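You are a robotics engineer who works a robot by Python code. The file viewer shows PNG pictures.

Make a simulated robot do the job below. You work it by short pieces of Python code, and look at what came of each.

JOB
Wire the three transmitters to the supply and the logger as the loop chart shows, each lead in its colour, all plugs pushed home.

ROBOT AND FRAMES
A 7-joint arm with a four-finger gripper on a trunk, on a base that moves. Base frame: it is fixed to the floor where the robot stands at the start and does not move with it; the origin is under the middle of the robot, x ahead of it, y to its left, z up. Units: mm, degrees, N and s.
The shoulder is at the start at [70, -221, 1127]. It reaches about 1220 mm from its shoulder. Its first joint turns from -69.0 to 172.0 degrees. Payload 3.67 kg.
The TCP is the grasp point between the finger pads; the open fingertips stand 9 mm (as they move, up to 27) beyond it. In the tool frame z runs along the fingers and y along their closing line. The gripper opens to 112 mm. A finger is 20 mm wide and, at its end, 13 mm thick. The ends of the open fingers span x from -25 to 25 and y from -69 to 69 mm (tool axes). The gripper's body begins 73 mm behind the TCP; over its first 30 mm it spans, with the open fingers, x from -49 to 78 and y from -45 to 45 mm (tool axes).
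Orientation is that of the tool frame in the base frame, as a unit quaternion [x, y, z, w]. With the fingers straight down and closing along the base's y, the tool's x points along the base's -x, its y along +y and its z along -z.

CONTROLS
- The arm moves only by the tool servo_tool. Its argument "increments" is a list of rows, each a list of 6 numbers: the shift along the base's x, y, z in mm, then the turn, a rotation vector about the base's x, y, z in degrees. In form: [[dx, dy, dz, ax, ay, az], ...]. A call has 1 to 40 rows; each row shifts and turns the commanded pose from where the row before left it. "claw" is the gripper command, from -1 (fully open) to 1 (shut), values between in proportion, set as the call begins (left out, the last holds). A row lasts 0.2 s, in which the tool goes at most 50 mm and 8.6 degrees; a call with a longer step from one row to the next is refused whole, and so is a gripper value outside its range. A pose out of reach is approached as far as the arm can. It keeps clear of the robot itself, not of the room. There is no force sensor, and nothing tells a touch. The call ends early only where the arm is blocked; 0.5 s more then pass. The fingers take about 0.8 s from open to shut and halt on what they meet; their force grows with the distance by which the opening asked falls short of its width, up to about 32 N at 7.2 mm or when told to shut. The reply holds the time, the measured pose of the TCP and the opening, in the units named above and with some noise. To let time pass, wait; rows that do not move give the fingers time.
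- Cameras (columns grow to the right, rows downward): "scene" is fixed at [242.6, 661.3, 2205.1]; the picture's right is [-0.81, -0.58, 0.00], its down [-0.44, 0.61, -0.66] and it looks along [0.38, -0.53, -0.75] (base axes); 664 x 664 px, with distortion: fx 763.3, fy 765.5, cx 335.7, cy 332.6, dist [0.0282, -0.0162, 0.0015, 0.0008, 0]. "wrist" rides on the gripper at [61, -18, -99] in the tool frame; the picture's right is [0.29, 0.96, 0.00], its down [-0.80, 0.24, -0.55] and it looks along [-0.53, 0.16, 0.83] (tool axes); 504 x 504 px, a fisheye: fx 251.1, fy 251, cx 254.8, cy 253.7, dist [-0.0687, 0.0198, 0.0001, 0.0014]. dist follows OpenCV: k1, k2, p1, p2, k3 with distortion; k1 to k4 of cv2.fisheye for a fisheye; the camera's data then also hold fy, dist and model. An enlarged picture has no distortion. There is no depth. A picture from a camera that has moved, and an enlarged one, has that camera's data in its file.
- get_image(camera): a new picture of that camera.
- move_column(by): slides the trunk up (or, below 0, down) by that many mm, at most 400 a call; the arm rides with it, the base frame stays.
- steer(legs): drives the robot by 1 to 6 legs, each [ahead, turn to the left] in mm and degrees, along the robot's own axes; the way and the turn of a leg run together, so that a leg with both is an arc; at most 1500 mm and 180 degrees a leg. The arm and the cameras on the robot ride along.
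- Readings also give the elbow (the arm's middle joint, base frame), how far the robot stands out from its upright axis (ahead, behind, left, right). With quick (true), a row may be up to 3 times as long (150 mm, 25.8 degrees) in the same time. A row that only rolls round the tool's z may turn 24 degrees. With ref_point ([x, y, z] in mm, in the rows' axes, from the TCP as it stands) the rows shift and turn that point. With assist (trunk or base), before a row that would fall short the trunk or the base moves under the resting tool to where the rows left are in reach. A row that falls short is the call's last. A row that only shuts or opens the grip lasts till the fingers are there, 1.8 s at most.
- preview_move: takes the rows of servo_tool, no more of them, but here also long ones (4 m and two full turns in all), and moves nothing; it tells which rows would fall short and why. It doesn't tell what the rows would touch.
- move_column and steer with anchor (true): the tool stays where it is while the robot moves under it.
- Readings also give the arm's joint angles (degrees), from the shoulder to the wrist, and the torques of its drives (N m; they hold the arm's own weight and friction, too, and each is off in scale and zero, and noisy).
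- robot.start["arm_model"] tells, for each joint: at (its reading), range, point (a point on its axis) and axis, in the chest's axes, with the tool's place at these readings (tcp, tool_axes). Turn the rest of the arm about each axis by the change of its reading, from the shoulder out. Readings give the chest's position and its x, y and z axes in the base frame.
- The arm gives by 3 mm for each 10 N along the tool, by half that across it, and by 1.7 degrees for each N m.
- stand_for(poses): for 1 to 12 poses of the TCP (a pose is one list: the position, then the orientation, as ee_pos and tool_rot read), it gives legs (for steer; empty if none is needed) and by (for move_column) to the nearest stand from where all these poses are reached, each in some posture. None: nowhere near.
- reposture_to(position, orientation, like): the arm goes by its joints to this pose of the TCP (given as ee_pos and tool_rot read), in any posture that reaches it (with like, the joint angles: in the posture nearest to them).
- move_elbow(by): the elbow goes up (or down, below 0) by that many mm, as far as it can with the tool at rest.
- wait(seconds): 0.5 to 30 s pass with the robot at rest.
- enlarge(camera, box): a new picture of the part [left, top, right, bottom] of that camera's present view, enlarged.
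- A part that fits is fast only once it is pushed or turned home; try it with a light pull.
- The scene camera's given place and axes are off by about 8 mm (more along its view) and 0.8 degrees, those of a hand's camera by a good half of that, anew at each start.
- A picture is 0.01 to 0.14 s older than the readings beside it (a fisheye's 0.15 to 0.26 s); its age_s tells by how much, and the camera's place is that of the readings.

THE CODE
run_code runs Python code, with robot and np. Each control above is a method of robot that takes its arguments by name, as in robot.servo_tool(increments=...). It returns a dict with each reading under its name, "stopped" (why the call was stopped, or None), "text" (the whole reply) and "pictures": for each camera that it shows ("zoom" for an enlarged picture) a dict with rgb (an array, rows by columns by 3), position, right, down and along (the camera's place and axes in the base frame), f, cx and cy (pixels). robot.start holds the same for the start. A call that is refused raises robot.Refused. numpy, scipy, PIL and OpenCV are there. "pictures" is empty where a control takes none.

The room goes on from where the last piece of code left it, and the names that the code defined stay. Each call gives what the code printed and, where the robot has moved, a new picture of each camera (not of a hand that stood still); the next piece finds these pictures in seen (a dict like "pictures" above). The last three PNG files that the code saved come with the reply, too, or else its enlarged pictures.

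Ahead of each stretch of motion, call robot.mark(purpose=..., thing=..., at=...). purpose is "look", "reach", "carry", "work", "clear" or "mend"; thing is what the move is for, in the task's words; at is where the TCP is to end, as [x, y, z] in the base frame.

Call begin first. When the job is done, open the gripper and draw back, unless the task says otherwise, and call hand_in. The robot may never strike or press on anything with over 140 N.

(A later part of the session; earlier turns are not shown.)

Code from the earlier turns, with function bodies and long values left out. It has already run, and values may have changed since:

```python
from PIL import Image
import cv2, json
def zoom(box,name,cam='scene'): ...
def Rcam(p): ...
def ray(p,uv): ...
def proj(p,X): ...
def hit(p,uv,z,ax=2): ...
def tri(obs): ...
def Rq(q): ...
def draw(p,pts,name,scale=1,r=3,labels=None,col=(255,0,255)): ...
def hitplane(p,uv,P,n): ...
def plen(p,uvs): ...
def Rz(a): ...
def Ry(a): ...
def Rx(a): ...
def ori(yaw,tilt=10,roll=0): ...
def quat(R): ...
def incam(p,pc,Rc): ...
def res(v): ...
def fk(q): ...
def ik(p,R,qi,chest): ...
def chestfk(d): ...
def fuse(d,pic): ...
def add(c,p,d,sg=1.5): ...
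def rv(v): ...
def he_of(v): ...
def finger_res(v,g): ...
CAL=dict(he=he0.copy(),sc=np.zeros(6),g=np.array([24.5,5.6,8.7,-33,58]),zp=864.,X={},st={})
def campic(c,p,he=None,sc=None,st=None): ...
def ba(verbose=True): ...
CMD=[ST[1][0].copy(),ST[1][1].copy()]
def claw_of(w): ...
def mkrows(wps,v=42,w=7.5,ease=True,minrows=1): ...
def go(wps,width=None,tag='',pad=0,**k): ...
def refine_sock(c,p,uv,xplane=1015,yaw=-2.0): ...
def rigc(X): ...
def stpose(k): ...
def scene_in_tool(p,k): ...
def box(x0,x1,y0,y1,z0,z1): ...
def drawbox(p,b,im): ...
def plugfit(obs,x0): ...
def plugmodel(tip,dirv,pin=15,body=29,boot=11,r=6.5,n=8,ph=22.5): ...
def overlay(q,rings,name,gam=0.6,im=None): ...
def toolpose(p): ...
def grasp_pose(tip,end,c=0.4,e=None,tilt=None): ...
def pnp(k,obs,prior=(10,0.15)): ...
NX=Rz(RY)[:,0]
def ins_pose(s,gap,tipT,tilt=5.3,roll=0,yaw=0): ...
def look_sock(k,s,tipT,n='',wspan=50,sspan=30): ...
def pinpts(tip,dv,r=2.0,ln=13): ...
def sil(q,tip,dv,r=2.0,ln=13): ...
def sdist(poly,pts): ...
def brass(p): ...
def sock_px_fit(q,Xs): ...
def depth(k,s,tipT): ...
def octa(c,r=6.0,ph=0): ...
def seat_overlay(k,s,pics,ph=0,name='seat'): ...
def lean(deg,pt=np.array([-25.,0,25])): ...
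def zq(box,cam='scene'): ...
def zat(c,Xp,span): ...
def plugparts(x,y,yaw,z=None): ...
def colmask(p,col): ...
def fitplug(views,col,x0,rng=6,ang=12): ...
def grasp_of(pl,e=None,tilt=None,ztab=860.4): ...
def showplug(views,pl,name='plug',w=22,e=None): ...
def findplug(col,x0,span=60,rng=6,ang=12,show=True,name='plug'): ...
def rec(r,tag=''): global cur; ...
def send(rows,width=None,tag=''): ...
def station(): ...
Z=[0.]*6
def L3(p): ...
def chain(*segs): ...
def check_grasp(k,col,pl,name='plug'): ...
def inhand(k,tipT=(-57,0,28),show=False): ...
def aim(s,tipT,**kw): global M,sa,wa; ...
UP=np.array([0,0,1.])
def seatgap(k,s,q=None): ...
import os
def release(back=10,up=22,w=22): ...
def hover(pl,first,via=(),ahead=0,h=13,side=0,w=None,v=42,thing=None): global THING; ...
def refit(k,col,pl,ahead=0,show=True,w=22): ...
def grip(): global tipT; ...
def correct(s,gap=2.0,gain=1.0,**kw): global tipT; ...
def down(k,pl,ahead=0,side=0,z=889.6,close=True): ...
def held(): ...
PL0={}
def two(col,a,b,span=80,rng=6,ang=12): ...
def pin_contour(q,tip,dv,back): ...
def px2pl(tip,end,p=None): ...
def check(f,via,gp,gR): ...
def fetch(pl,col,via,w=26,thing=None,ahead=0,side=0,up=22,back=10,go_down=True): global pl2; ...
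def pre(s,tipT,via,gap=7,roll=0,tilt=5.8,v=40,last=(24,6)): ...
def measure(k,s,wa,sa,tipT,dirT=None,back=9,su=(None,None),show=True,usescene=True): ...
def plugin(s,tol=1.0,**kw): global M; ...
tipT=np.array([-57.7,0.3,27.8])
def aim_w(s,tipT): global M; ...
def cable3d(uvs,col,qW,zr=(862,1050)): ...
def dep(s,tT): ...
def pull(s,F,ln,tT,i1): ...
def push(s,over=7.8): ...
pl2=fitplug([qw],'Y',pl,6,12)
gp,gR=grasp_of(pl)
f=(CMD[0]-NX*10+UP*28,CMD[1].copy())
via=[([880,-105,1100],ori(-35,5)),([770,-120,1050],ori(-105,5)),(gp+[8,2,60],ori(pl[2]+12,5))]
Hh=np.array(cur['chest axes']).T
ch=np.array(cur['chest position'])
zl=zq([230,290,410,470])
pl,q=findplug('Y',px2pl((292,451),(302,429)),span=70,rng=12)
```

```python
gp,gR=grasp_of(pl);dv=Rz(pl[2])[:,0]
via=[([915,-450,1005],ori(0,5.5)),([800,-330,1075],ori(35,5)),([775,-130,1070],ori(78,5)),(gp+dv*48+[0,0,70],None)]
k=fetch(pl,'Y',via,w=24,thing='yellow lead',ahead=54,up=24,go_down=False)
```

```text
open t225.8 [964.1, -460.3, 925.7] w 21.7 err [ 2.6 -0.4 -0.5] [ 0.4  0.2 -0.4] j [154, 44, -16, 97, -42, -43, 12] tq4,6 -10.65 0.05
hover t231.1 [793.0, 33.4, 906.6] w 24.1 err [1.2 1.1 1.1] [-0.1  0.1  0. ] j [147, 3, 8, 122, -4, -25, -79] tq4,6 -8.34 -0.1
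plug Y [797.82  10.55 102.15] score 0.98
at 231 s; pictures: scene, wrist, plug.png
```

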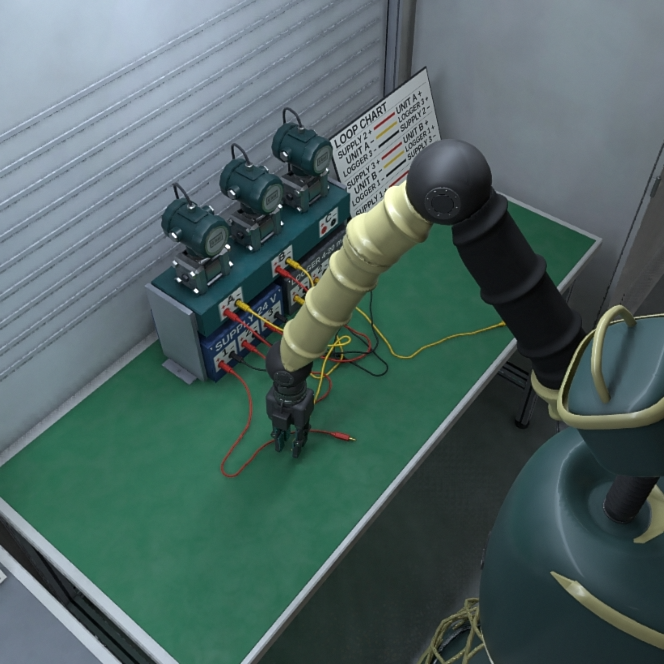

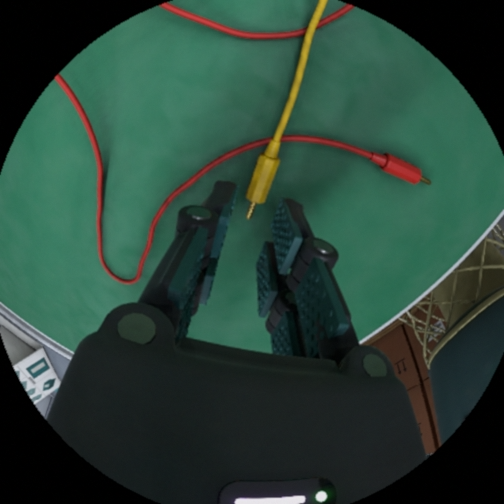

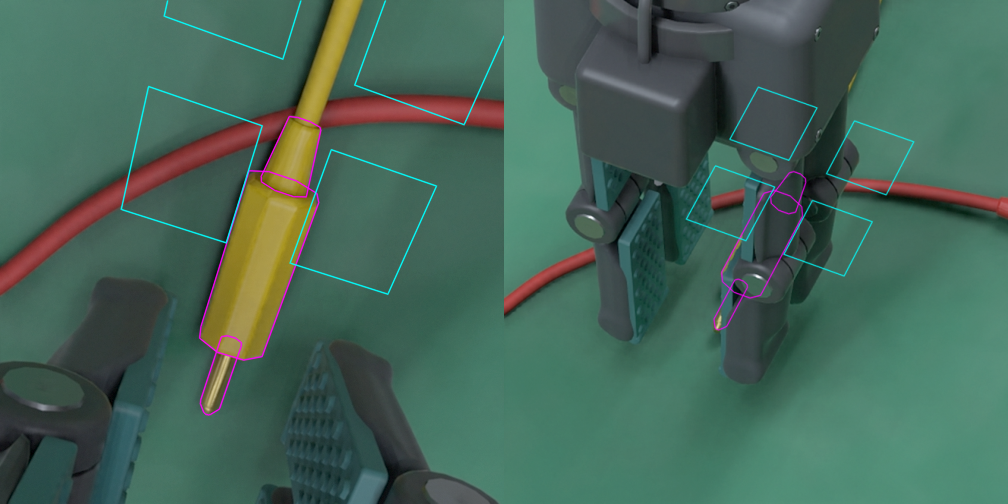

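```python
down(k,pl2,ahead=54,z=889.4,close=False)
rec(robot.wait(seconds=0.5));k,_=station();pl3=refit(k,'Y',pl2,w=24);t,R=stpose(k);print((plugparts(*pl3)[0][:8].mean(0)-t)@R,t)
```

```text
down t232.6 [807.6, -19.9, 889.8] w 24.1 err [3.9 1.8 2.3] [ 0.1 -0.  -0. ] j [146, 6, 3, 123, -5, -23, -83] tq4,6 -6.02 -0.28
  tcp-grasp [ 0.1  -3.15 -0.41]
plug Y [797.25  10.13 104.95] score 0.97
[-56.44   3.37  28.18] [805.71 -19.87 889.84]
at 233 s; pictures: scene, wrist, plug.png
```

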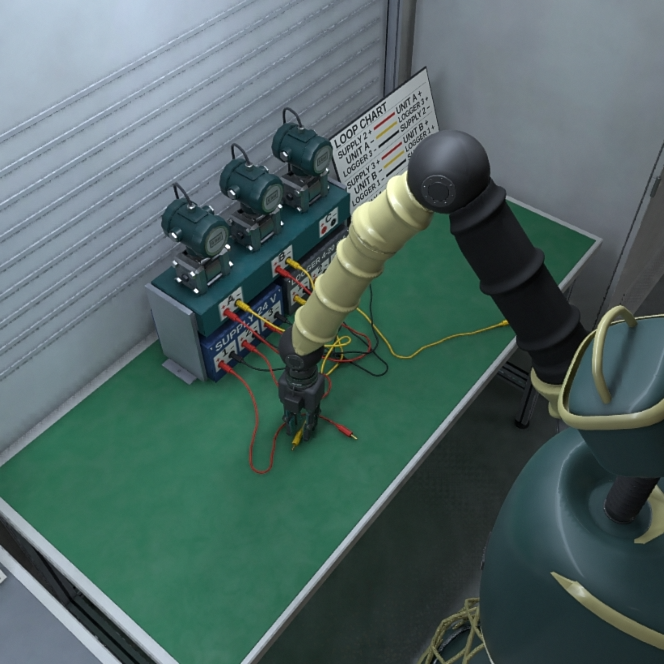

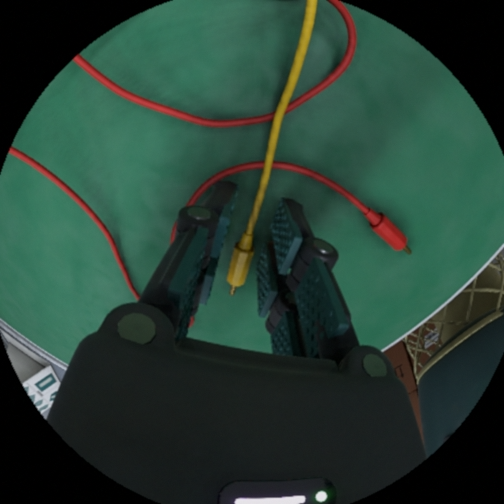

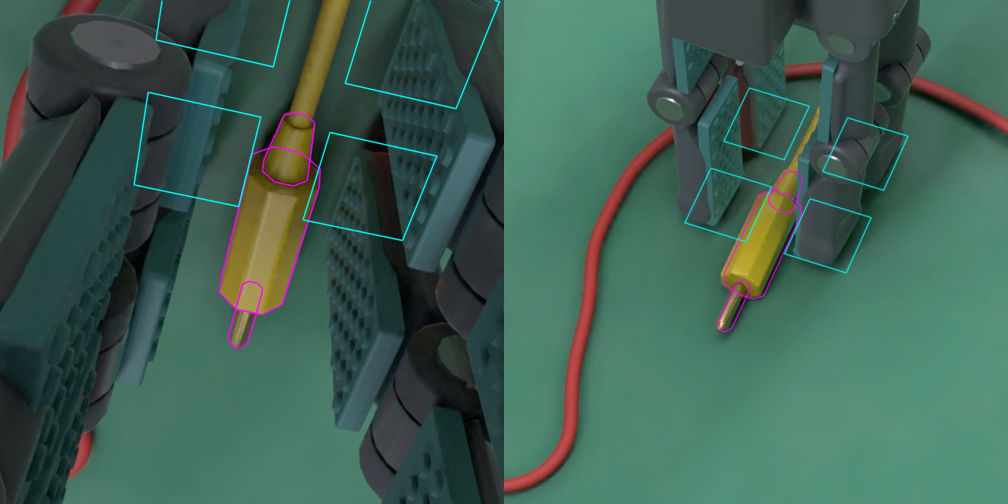

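```python
grip();held()
SBACK=6
M=pre('L3+',tipT,[(CMD[0]+[2,-4,42],CMD[1]),([820,-90,1045],ori(76,5)),([840,-220,1095],ori(40,5)),([865,-350,1060],ori(10,5)),([905,-418,1000],None),([925,-423,962],None)],last=(15,14),v=38)
```

```text
close t234.2 [805.3, -22.1, 889.1] w 11.9 err [ 1.6 -0.4  2.2] [-0.2  0.2 -0. ] j [146, 6, 3, 123, -6, -23, -83] tq4,6 -7.12 0.4
in hand [-59.02  -0.45  27.34] n 71 rms 3.8
preL3+ t238.8 [940.4, -422.1, 925.2] w 11.9 err [ 1.7  1.8 -1.2] [-0.   0.1  0. ] j [142, 15, -35, 103, 22, -34, -36] tq4,6 -11.69 -0.01
L3+ tip-socket [-7.13  1.87 -0.43] tipT [-59.11   0.    26.94] rms 0.92 n [75, 73] [([1.2, -5.2], 47), ([1.0, 0.6], 90)]
at 239 s; pictures: scene, wrist, meas.png
```

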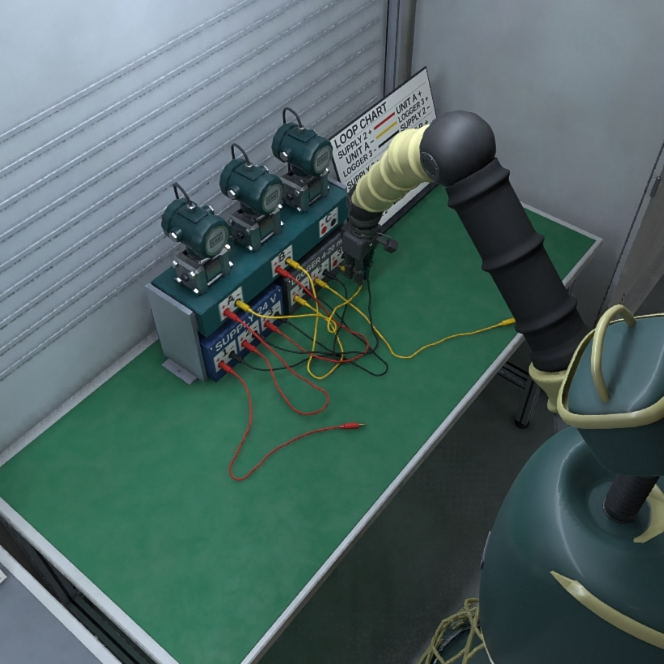

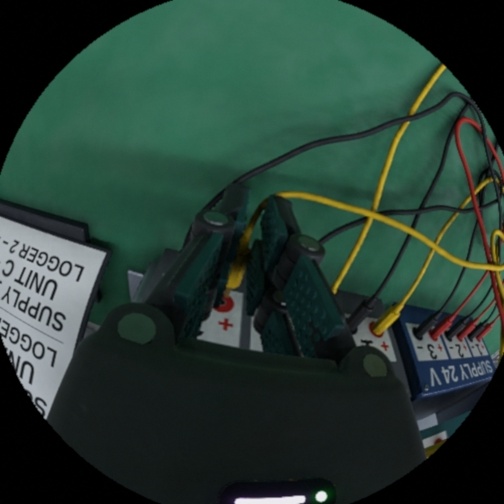

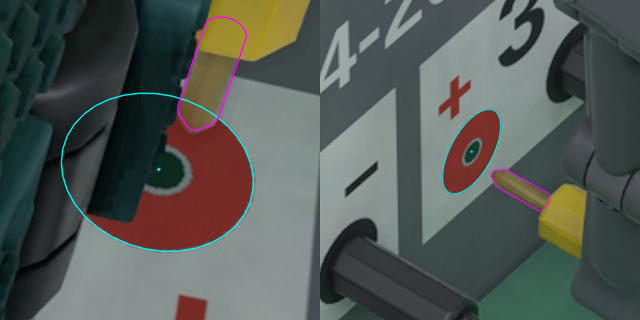

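```python
plugin('L3+');os.remove('meas.png')
zl=zq([230,240,410,420]);Image.fromarray(zl['rgb']).save('left.png')
plR,qR=findplug('R',px2pl((366,425),(338,427)),span=70,rng=12,show=False);plY,qY=findplug('Y',PL0['Y1b']+[3,4,-5],span=70,rng=12,show=False)
showplug([qR],plR,'pa');showplug([qY],plY,'pb');Image.fromarray(np.hstack([np.array(Image.open(n+'.png')) for n in('pa','pb')])).save('plug.png');os.remove('pa.png');os.remove('pb.png')
```

```text
corr t239.7 [942.8, -424.2, 926.9] w 11.9 err [0.  1.6 0.1] [-0.   0.1  0. ] j [142, 15, -35, 102, 22, -34, -36] tq4,6 -11.28 0.04
L3+ tip-socket [-4.42  0.66  0.67] tipT [-58.5    0.48  26.96] rms 1.28 n [78, 71] [([-4.9, 0.2], 45), ([1.0, 0.6], 85)]
push t241.4 [964.5, -426.0, 927.2] w 11.9 err [-6.2  2.2 -1.3] [0.5 1.6 0. ] j [139, 16, -35, 98, 22, -38, -34] tq4,6 -24.39 4.52
  depth pushed [15.73 -0.52 -0.47] F 19 lean 0.4
pull t242.3 [963.2, -426.0, 925.4] w 11.9 err [ 2.2  1.6 -0.5] [ 0.1 -0.1  0. ] j [140, 16, -34, 99, 22, -36, -35] tq4,6 -12.43 0.67
  depth pulled [15.69 -0.91 -0.25]
plug R [ 722.65  -83.87 -139.33] score 0.91
plug Y [ 588.27 -526.55 -123.96] score 0.61
at 242 s; pictures: scene, wrist, seat.png, left.png, plug.png
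```

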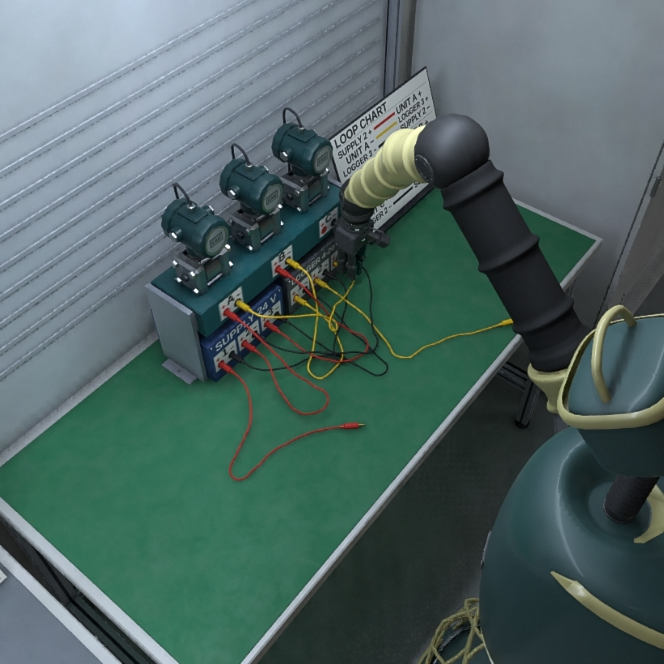

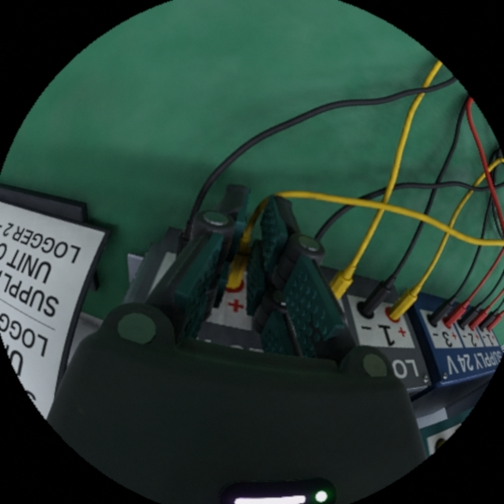

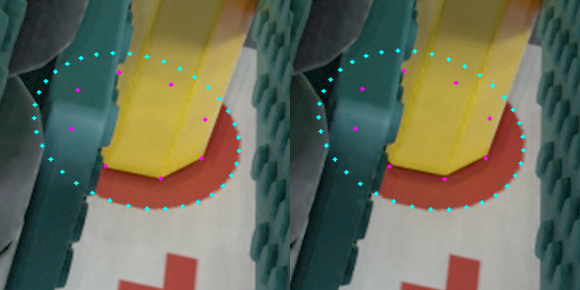

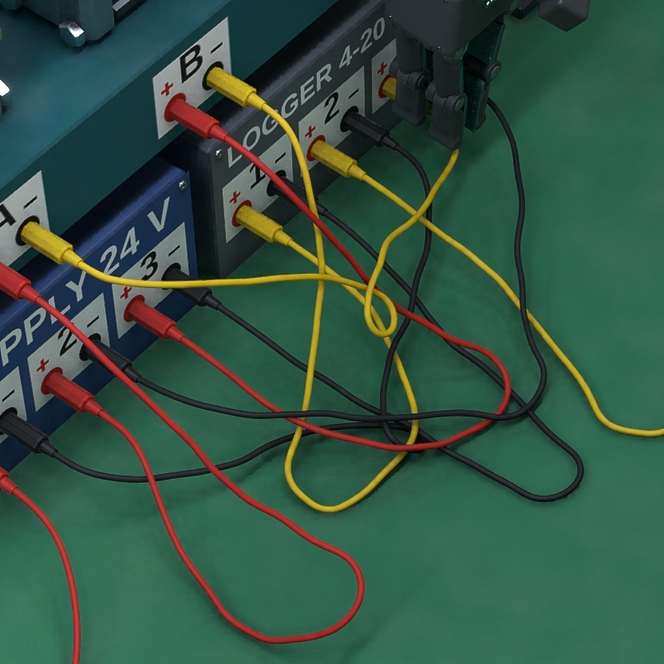

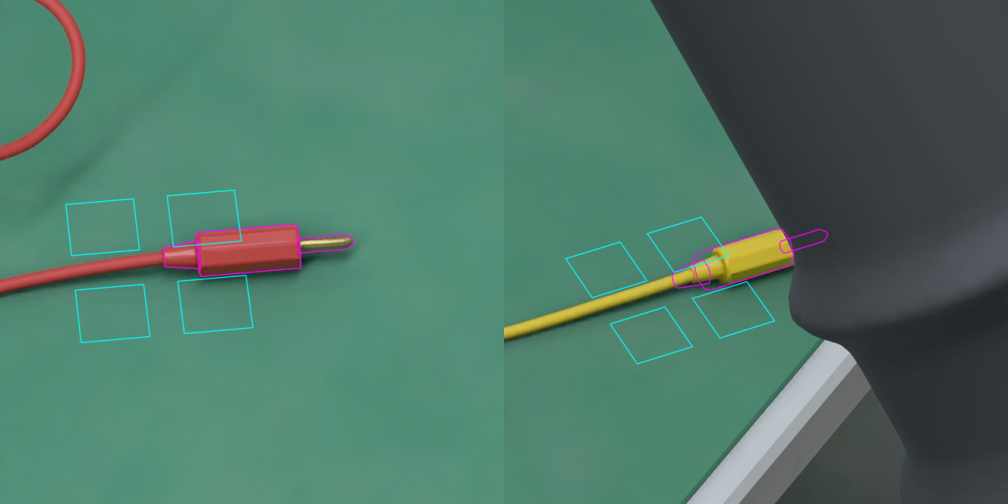

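```python
tT=M[3];send([np.r_[-NX*3,0,0,0],Z,Z],tag='pull+');k,d2=dep('L3+',tT);i2=seatgap(k,'L3+');print(d2);Image.fromarray(i2).save('seat.png');assert d2[0]>14
pl=plY+np.r_[Rz(plY[2])[:2,0]*5,0];gp,gR=grasp_of(pl)
f=release(up=26,w=24);via=[([925,-428,1005],ori(-8,5.5)),([770,-465,1020],ori(-65,5)),(gp+[25,6,60],ori(pl[2]+10,5))];check(f,via,gp,gR)
k=hover(pl,[f],via=via,w=28,h=16,v=45)
c=[pl[0],pl[1],866.4];qw=campic(k,zat(k,c,130));pl2=fitplug([qw],'Y',pl,6,0);showplug([qw,campic('S',zat('S',c,70))],pl2,w=28)
```

```text
pull+ t243.0 [962.9, -426.0, 925.0] w 11.9 err [ 4.9  1.4 -0.9] [ 0.3 -0.5  0.1] j [140, 16, -34, 100, 22, -35, -35] tq4,6 -7.27 -1.24
[15.7  -0.45 -0.29]
open t244.1 [964.3, -426.5, 926.2] w 23.9 err [4.3 1.1 0.3] [-0.2 -0.2  0.1] j [140, 16, -35, 100, 22, -36, -35] tq4,6 -11.73 -0.02
hover t248.9 [602.6, -505.0, 903.8] w 28.0 err [ 0.9 -0.3 -1.7] [0.1 0.1 0.2] j [140, 9, -63, 134, 59, -31, 26] tq4,6 -5.88 -0.05
plug Y [ 583.52 -534.55 -125.1 ] score 0.96
at 249 s; pictures: scene, wrist, seat.png, plug.png
```

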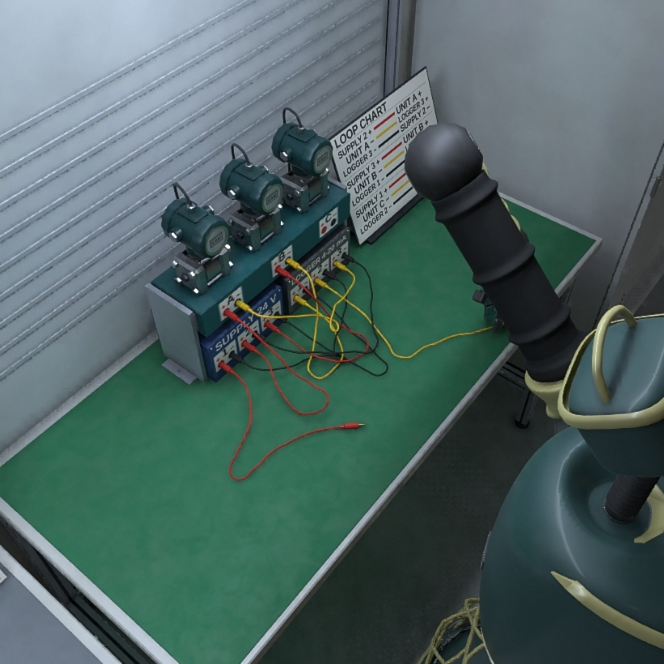

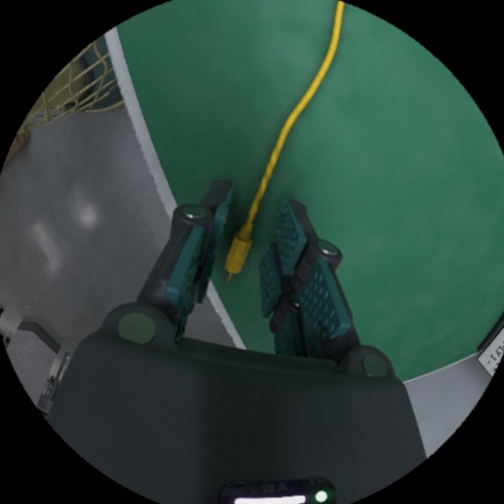

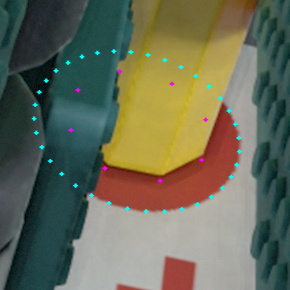

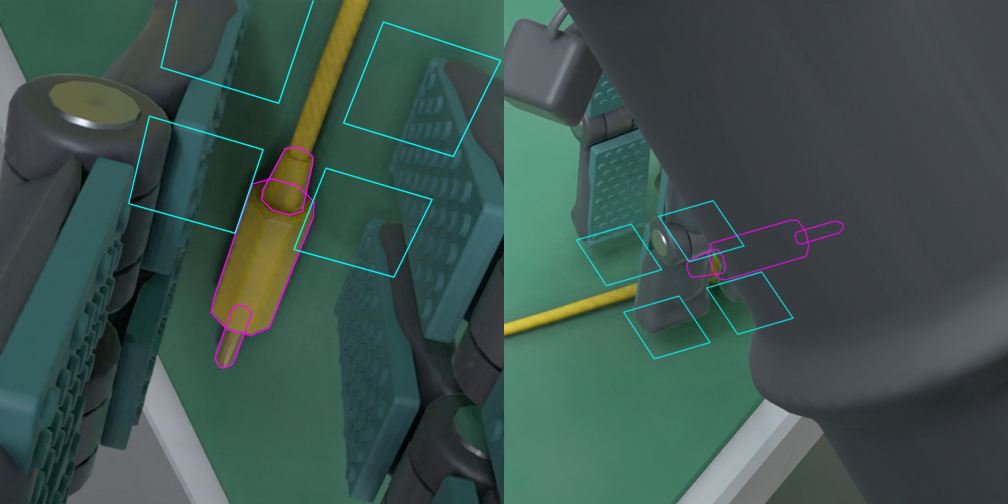

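```python
down(k,pl2);held()
SBACK=6
M=pre('C-',tipT,[(CMD[0]+[6,4,40],CMD[1]),([715,-470,1005],ori(-80,5)),([840,-432,1060],ori(-25,5.5))],last=(26,0),v=42)
```

```text
down t249.7 [602.9, -506.1, 891.1] w 28.0 err [1.9 1.  0.3] [0.1 0.2 0.1] j [140, 10, -62, 134, 61, -30, 25] tq4,6 -5.13 0.15
  tcp-grasp [ 2.58 -0.5  -1.73]
close t250.5 [601.8, -507.7, 890.3] w 12.4 err [ 0.8 -0.6  0.1] [0.2 0.2 0.2] j [140, 10, -62, 134, 61, -30, 25] tq4,6 -4.39 -0.07
in hand [-57.38  -0.46  28.85] n 74 rms 3.4
preC- t255.1 [942.8, -415.8, 1061.5] w 12.4 err [ 2.3  2.7 -0.7] [ 0.1  0.1 -0.4] j [150, 9, -40, 100, 20, -47, -32] tq4,6 -13.47 0.12
C- tip-socket [-6.23  2.47 -0.05] tipT [-57.38   0.87  28.42] rms 1.42 n [73, 75] [([-13.8, -6.6], 39), ([0.7, 1.1], 88)]
at 255 s; pictures: scene, wrist, meas.png
```

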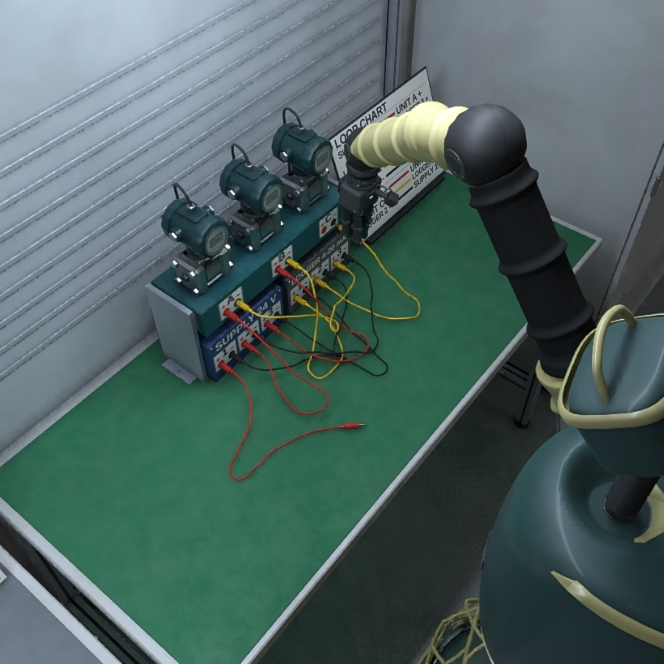

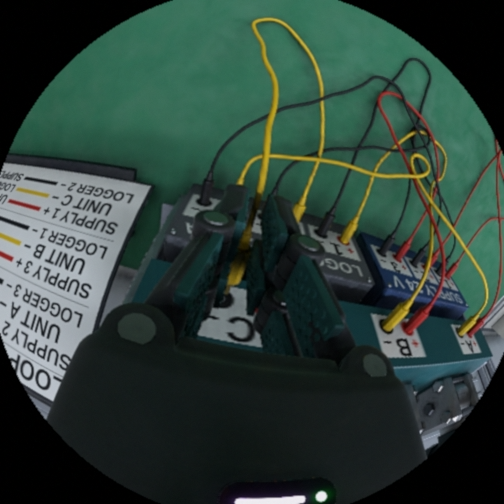

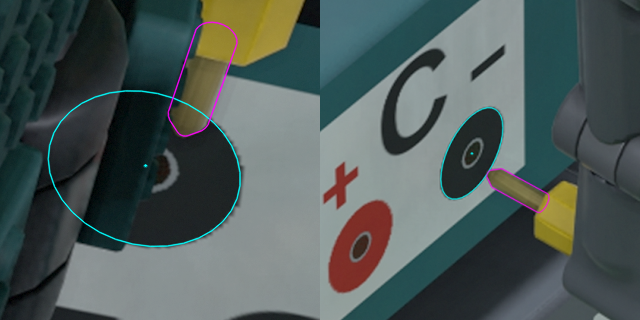

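```python
plugin('C-');os.remove('meas.png')
pl,q=findplug('R',plR,span=70,rng=6,show=False)
```

```text
corr t256.0 [946.5, -420.0, 1061.8] w 12.4 err [ 2.9  0.9 -0.4] [ 0.1  0.1 -0.4] j [149, 9, -40, 100, 20, -47, -32] tq4,6 -13.6 0.04
C- tip-socket [-3.18 -1.54 -0.28] tipT [-56.89   0.38  28.66] rms 1.21 n [75, 76] [([-10.4, 0.0], 51), ([0.8, 1.0], 85)]
corr t256.8 [946.6, -419.2, 1061.7] w 12.4 err [ 2.8  0.3 -0.8] [ 0.1  0.1 -0.4] j [149, 9, -40, 100, 20, -47, -32] tq4,6 -13.52 -0.01
C- tip-socket [-2.57 -0.35  0.31] tipT [-57.69   0.67  28.28] rms 1.15 n [74, 76] [([-10.8, -8.9], 46), ([0.6, 1.1], 84)]
push t258.1 [966.1, -419.8, 1062.9] w 12.0 err [-3.9  1.  -1.6] [ 0.3  1.3 -0.4] j [147, 10, -39, 96, 20, -50, -31] tq4,6 -23.43 3.61
  depth pushed [16.51 -0.43  0.85] F 17 lean 0.4
pull t259.1 [965.3, -419.6, 1061.8] w 12.0 err [ 4.   0.6 -0.2] [-0.4 -0.4 -0.5] j [148, 10, -39, 97, 20, -48, -31] tq4,6 -10.77 -1.25
  depth pulled [16.18 -0.43  0.96]
plug R [ 722.78  -83.93 -139.2 ] score 0.91
at 259 s; pictures: scene, wrist, seat.png
```

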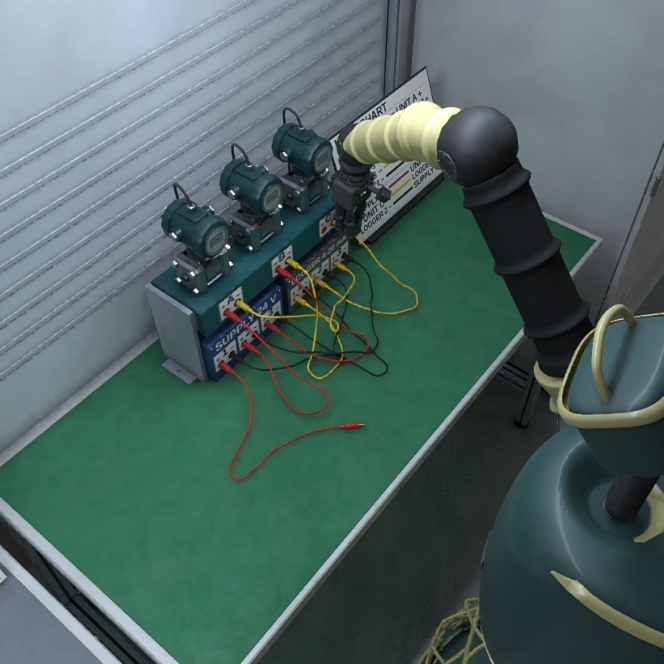

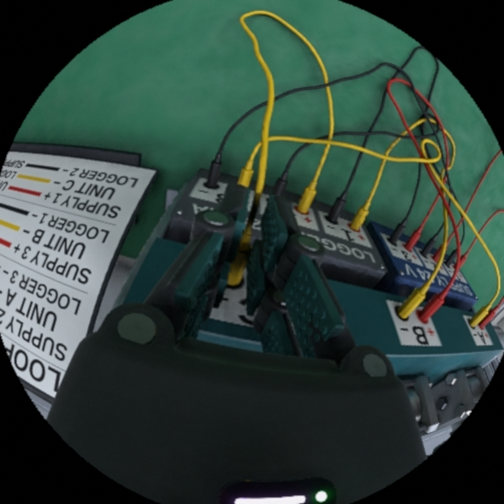

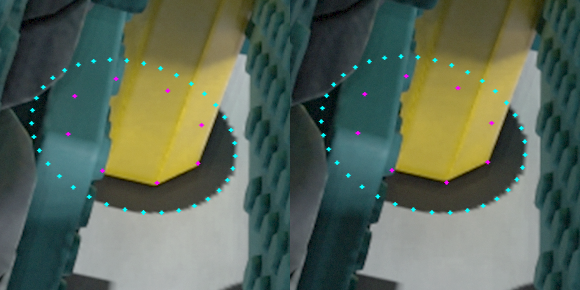

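```python
gp,gR=grasp_of(pl)
fetch(pl,'R',[([880,-385,1100],ori(-25,5)),([770,-230,1070],ori(-80,5)),(gp+[-8,-25,65],ori(pl[2]+12,5))],w=28,thing='red lead',up=28)
SBACK=6
M=pre('C+',tipT,[(CMD[0]+[2,0,45],CMD[1]),([795,-130,1060],ori(-98,5)),([855,-260,1100],ori(-48,5)),([900,-365,1082],ori(-12,5.5))],last=(22,4),v=38)
```

```text
open t259.8 [965.9, -418.4, 1059.5] w 21.9 err [ 2.6  2.  -2.5] [ 0.2 -0.2  0. ] j [148, 10, -39, 97, 20, -48, -32] tq4,6 -13.86 0.01
hover t265.2 [746.1, -60.9, 905.8] w 27.8 err [0.8 2.6 0.3] [-0.1 -0.3 -0.3] j [150, -13, -8, 130, 28, -28, 129] tq4,6 -6.79 -0.11
plug R [ 722.55  -86.5  -138.96] score 0.84
down t266.1 [747.4, -64.6, 889.5] w 27.8 err [2.  2.9 0.5] [-0.  -0.2 -0. ] j [148, -12, -8, 130, 28, -26, 128] tq4,6 -6.07 -0.15
  tcp-grasp [ 1.43 -0.2  -0.02]
close t267.1 [747.5, -64.7, 889.0] w 12.0 err [2.1 2.8 0.6] [-0.  -0.2 -0. ] j [148, -12, -8, 130, 28, -26, 128] tq4,6 -6.23 -0.17
in hand [-56.19   0.27  28.1 ] n 70 rms 4.6
preC+ t272.1 [946.0, -383.1, 1060.0] w 12.0 err [ 2.2  2.2 -1.6] [ 0.3  0.2 -0.2] j [164, 38, -12, 101, -40, -53, 17] tq4,6 -11.86 0.12
C+ tip-socket [-6.17  0.36 -0.48] tipT [-56.35  -0.31  27.  ] rms 0.93 n [78, 76] [([0.7, 1.4], 44), ([1.3, 0.5], 90)]
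at 272 s; pictures: scene, wrist, meas.png
```

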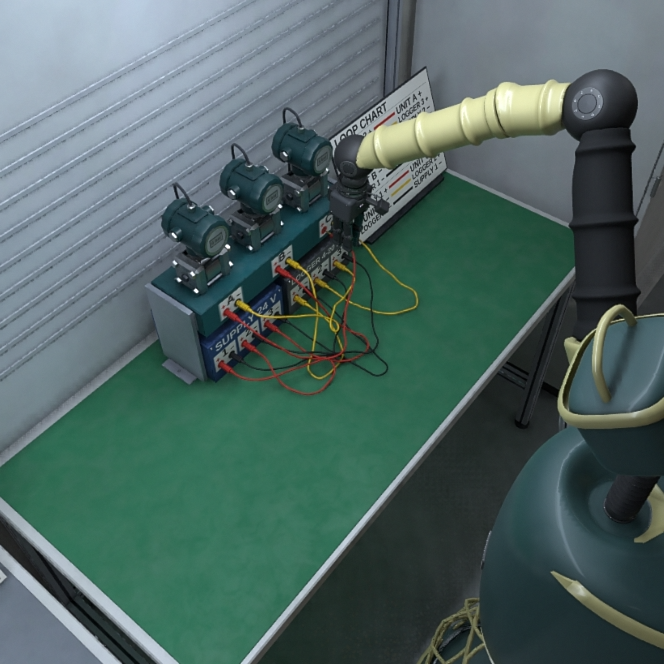

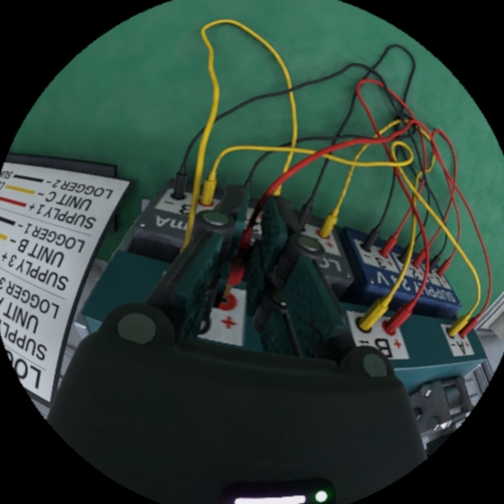

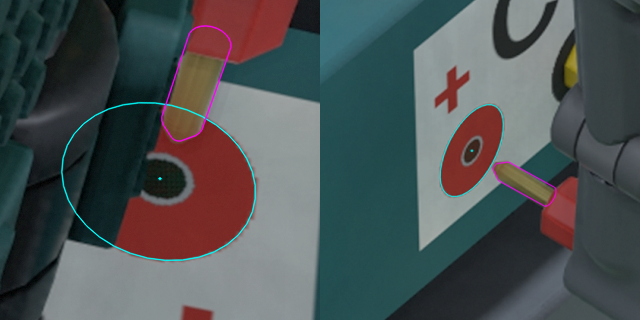

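```python
plugin('C+')
```

```text
push t273.5 [970.0, -387.3, 1061.7] w 12.0 err [-3.6  0.2 -2.7] [ 0.2  1.4 -0.2] j [161, 38, -10, 97, -39, -55, 16] tq4,6 -21.72 4.77
  depth pushed [16.89 -1.09  0.3 ] F 19 lean 0.4
pull t274.4 [968.7, -386.4, 1060.8] w 12.0 err [ 4.9  0.5 -1.1] [-0.  -0.4 -0.4] j [162, 38, -11, 98, -39, -53, 17] tq4,6 -8.25 -1.37
  depth pulled [15.87 -1.35  0.53]
at 274 s; pictures: scene, wrist, seat.png
```

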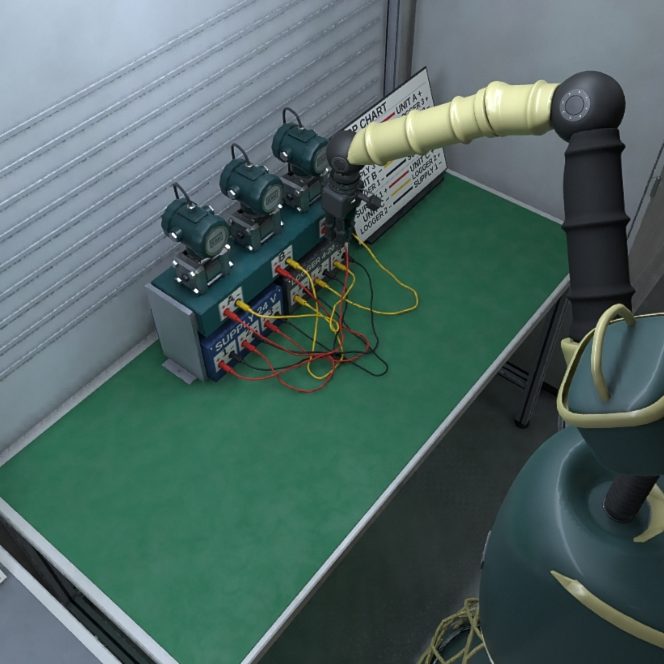

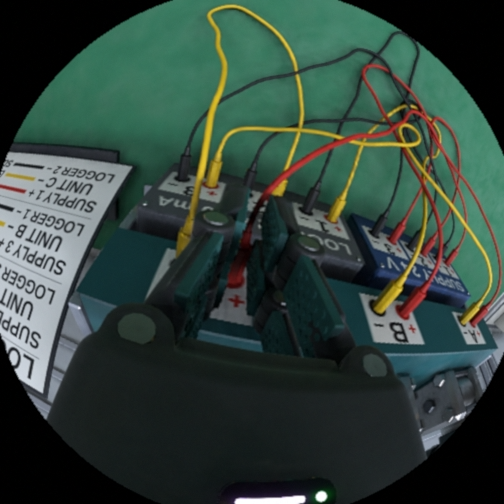

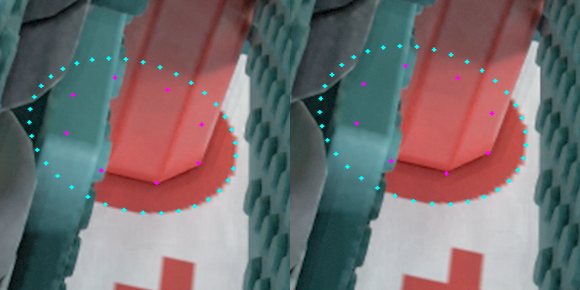

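```python
f=release(up=30)
robot.mark(purpose='clear',thing='red lead',at=[770,-440,1140])
send(mkrows([f,(np.array([915,-395,1130.]),ori(-3,5))],ease=False,v=32),tag='up')
send(np.r_[mkrows([(np.array([770,-440,1140.]),ori(-3,3))],v=42),[Z,Z]],width=112,tag='away')
rec(robot.wait(seconds=2))
def final(keys,span,name):
    c=np.mean([CAL['X'][s] for s in keys],0)-NX*14;p=zat('S',c,span);q=campic('S',p);q['cx']+=0.4;q['cy']+=0.5
    im=np.ascontiguousarray((255*(q['rgb']/255.)**0.65).astype(np.uint8))
    for s in keys:
        for P_ in(octa(CAL['X'][s]-NX*0.5)[[0,1,6,7]],octa(CAL['X'][s]-NX*29)[[0,1,2,7]]):
            for u in proj(q,P_): cv2.circle(im,tuple(np.round(u*16).astype(int)),20,(0,255,255),-1,cv2.LINE_AA,4)
    Image.fromarray(im).save(name+'.png')
final(['S1+','S1-','S2+','S2-','S3+','S3-','A+','A-'],90,'fs');final(['L1+','L1-','L2+','L2-','L3+','L3-','B+','B-','C+','C-'],90,'fl')
Image.fromarray(zq([195,205,425,415])['rgb']).save('fall.png')
```

```text
open t275.2 [967.4, -385.9, 1061.5] w 22.1 err [ 1.6  1.2 -0.4] [ 0.4  0.1 -0.4] j [162, 38, -10, 98, -39, -54, 16] tq4,6 -12.42 0.01
up t277.1 [917.3, -391.6, 1130.0] w 22.1 err [2.3 3.4 0. ] [ 0.1 -0.  -0.1] j [170, 29, -19, 102, -28, -55, 7] tq4,6 -14.04 -0.03
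away t279.3 [771.4, -439.9, 1140.7] w 111.7 err [1.4 0.1 0.7] [0.1 0.1 0. ] j [170, 6, -45, 116, 6, -50, -31] tq4,6 -14.11 0.05
at 281 s; pictures: scene, wrist, fs.png, fl.png, fall.png
```

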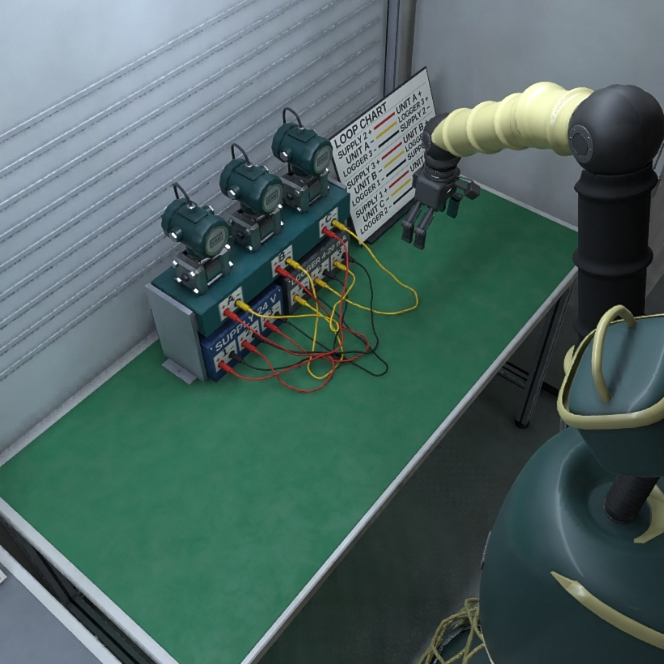

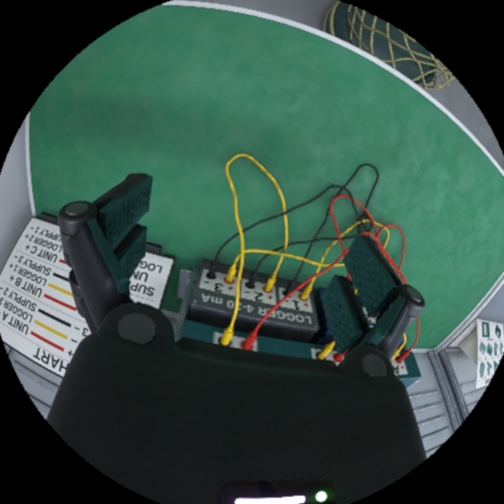

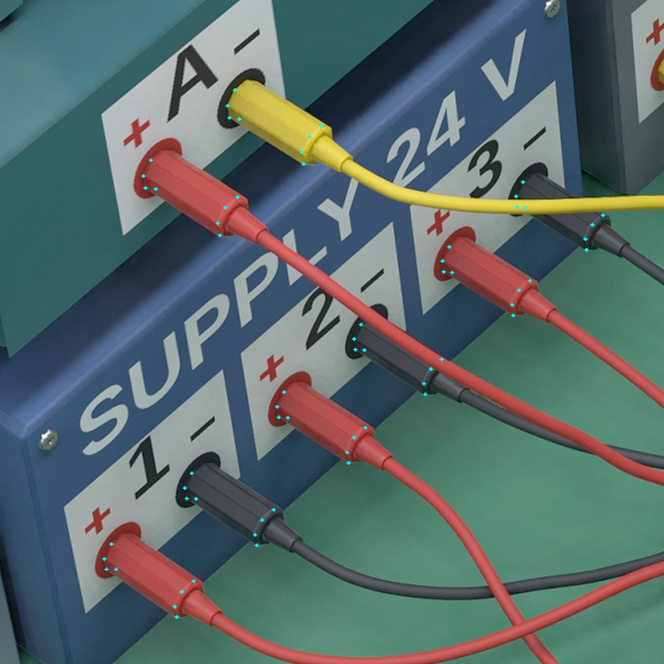

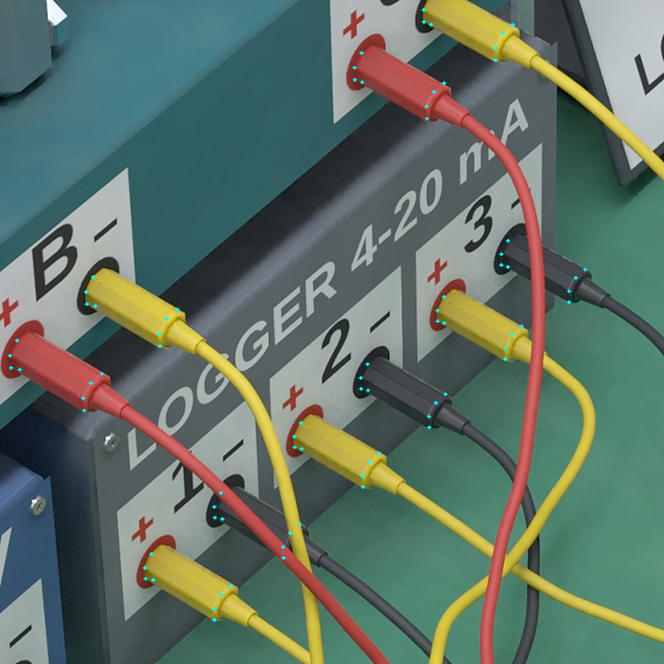

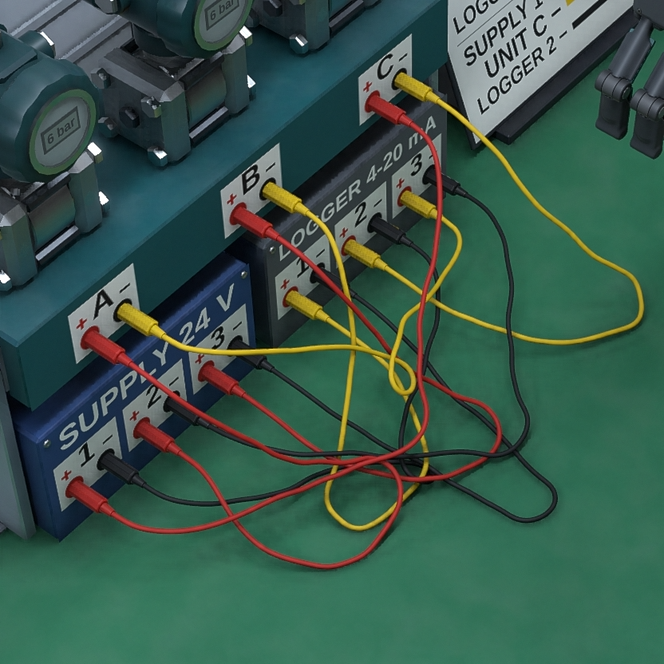

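```python
tiles=[]
for s in ['S1+','S1-','S2+','S2-','S3+','S3-','L1+','L1-','L2+','L2-','L3+','L3-','A+','A-','B+','B-','C+','C-']:
    Xs=CAL['X'][s];q=campic('S',zat('S',Xs-NX*14,40));q['cx']+=0.4;q['cy']+=0.6
    im=np.ascontiguousarray((255*(q['rgb']/255.)**0.6).astype(np.uint8))
    for P_ in(octa(Xs-NX*0.5)[[0,1,6,7]],octa(Xs-NX*29)[[0,1,2,7]]):
        for u in proj(q,P_): cv2.circle(im,tuple(np.round(u*16).astype(int)),24,(0,255,255),-1,cv2.LINE_AA,4)
    u=np.round(proj(q,Xs-NX*13)).astype(int);t=np.ascontiguousarray(im[u[1]-105:u[1]+105,u[0]-120:u[0]+120]);cv2.putText(t,s,(4,200),cv2.FONT_HERSHEY_SIMPLEX,0.6,(255,255,255),2);tiles.append(t)
Image.fromarray(np.vstack([np.hstack(tiles[i:i+6]) for i in(0,6,12)])).save('tiles.png')
```

```text
at 281 s; pictures: tiles.png
```

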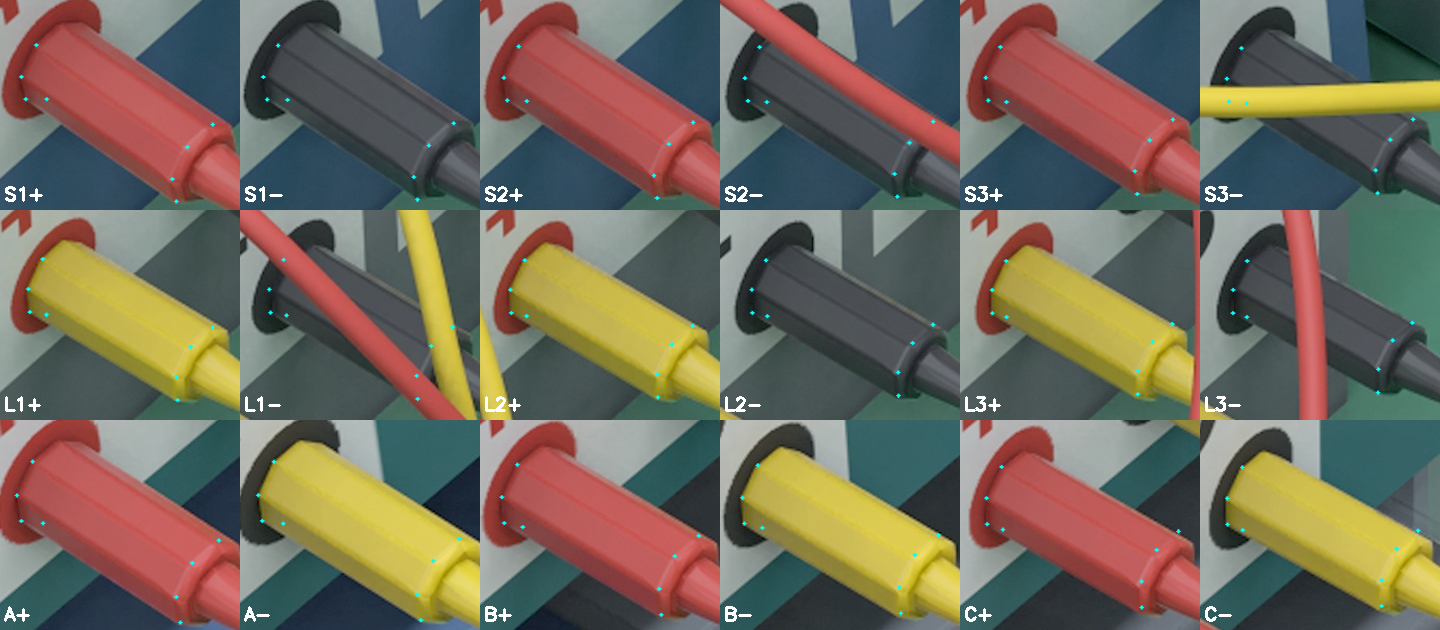

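Request:
hand_in()

```text
Handed in.
```

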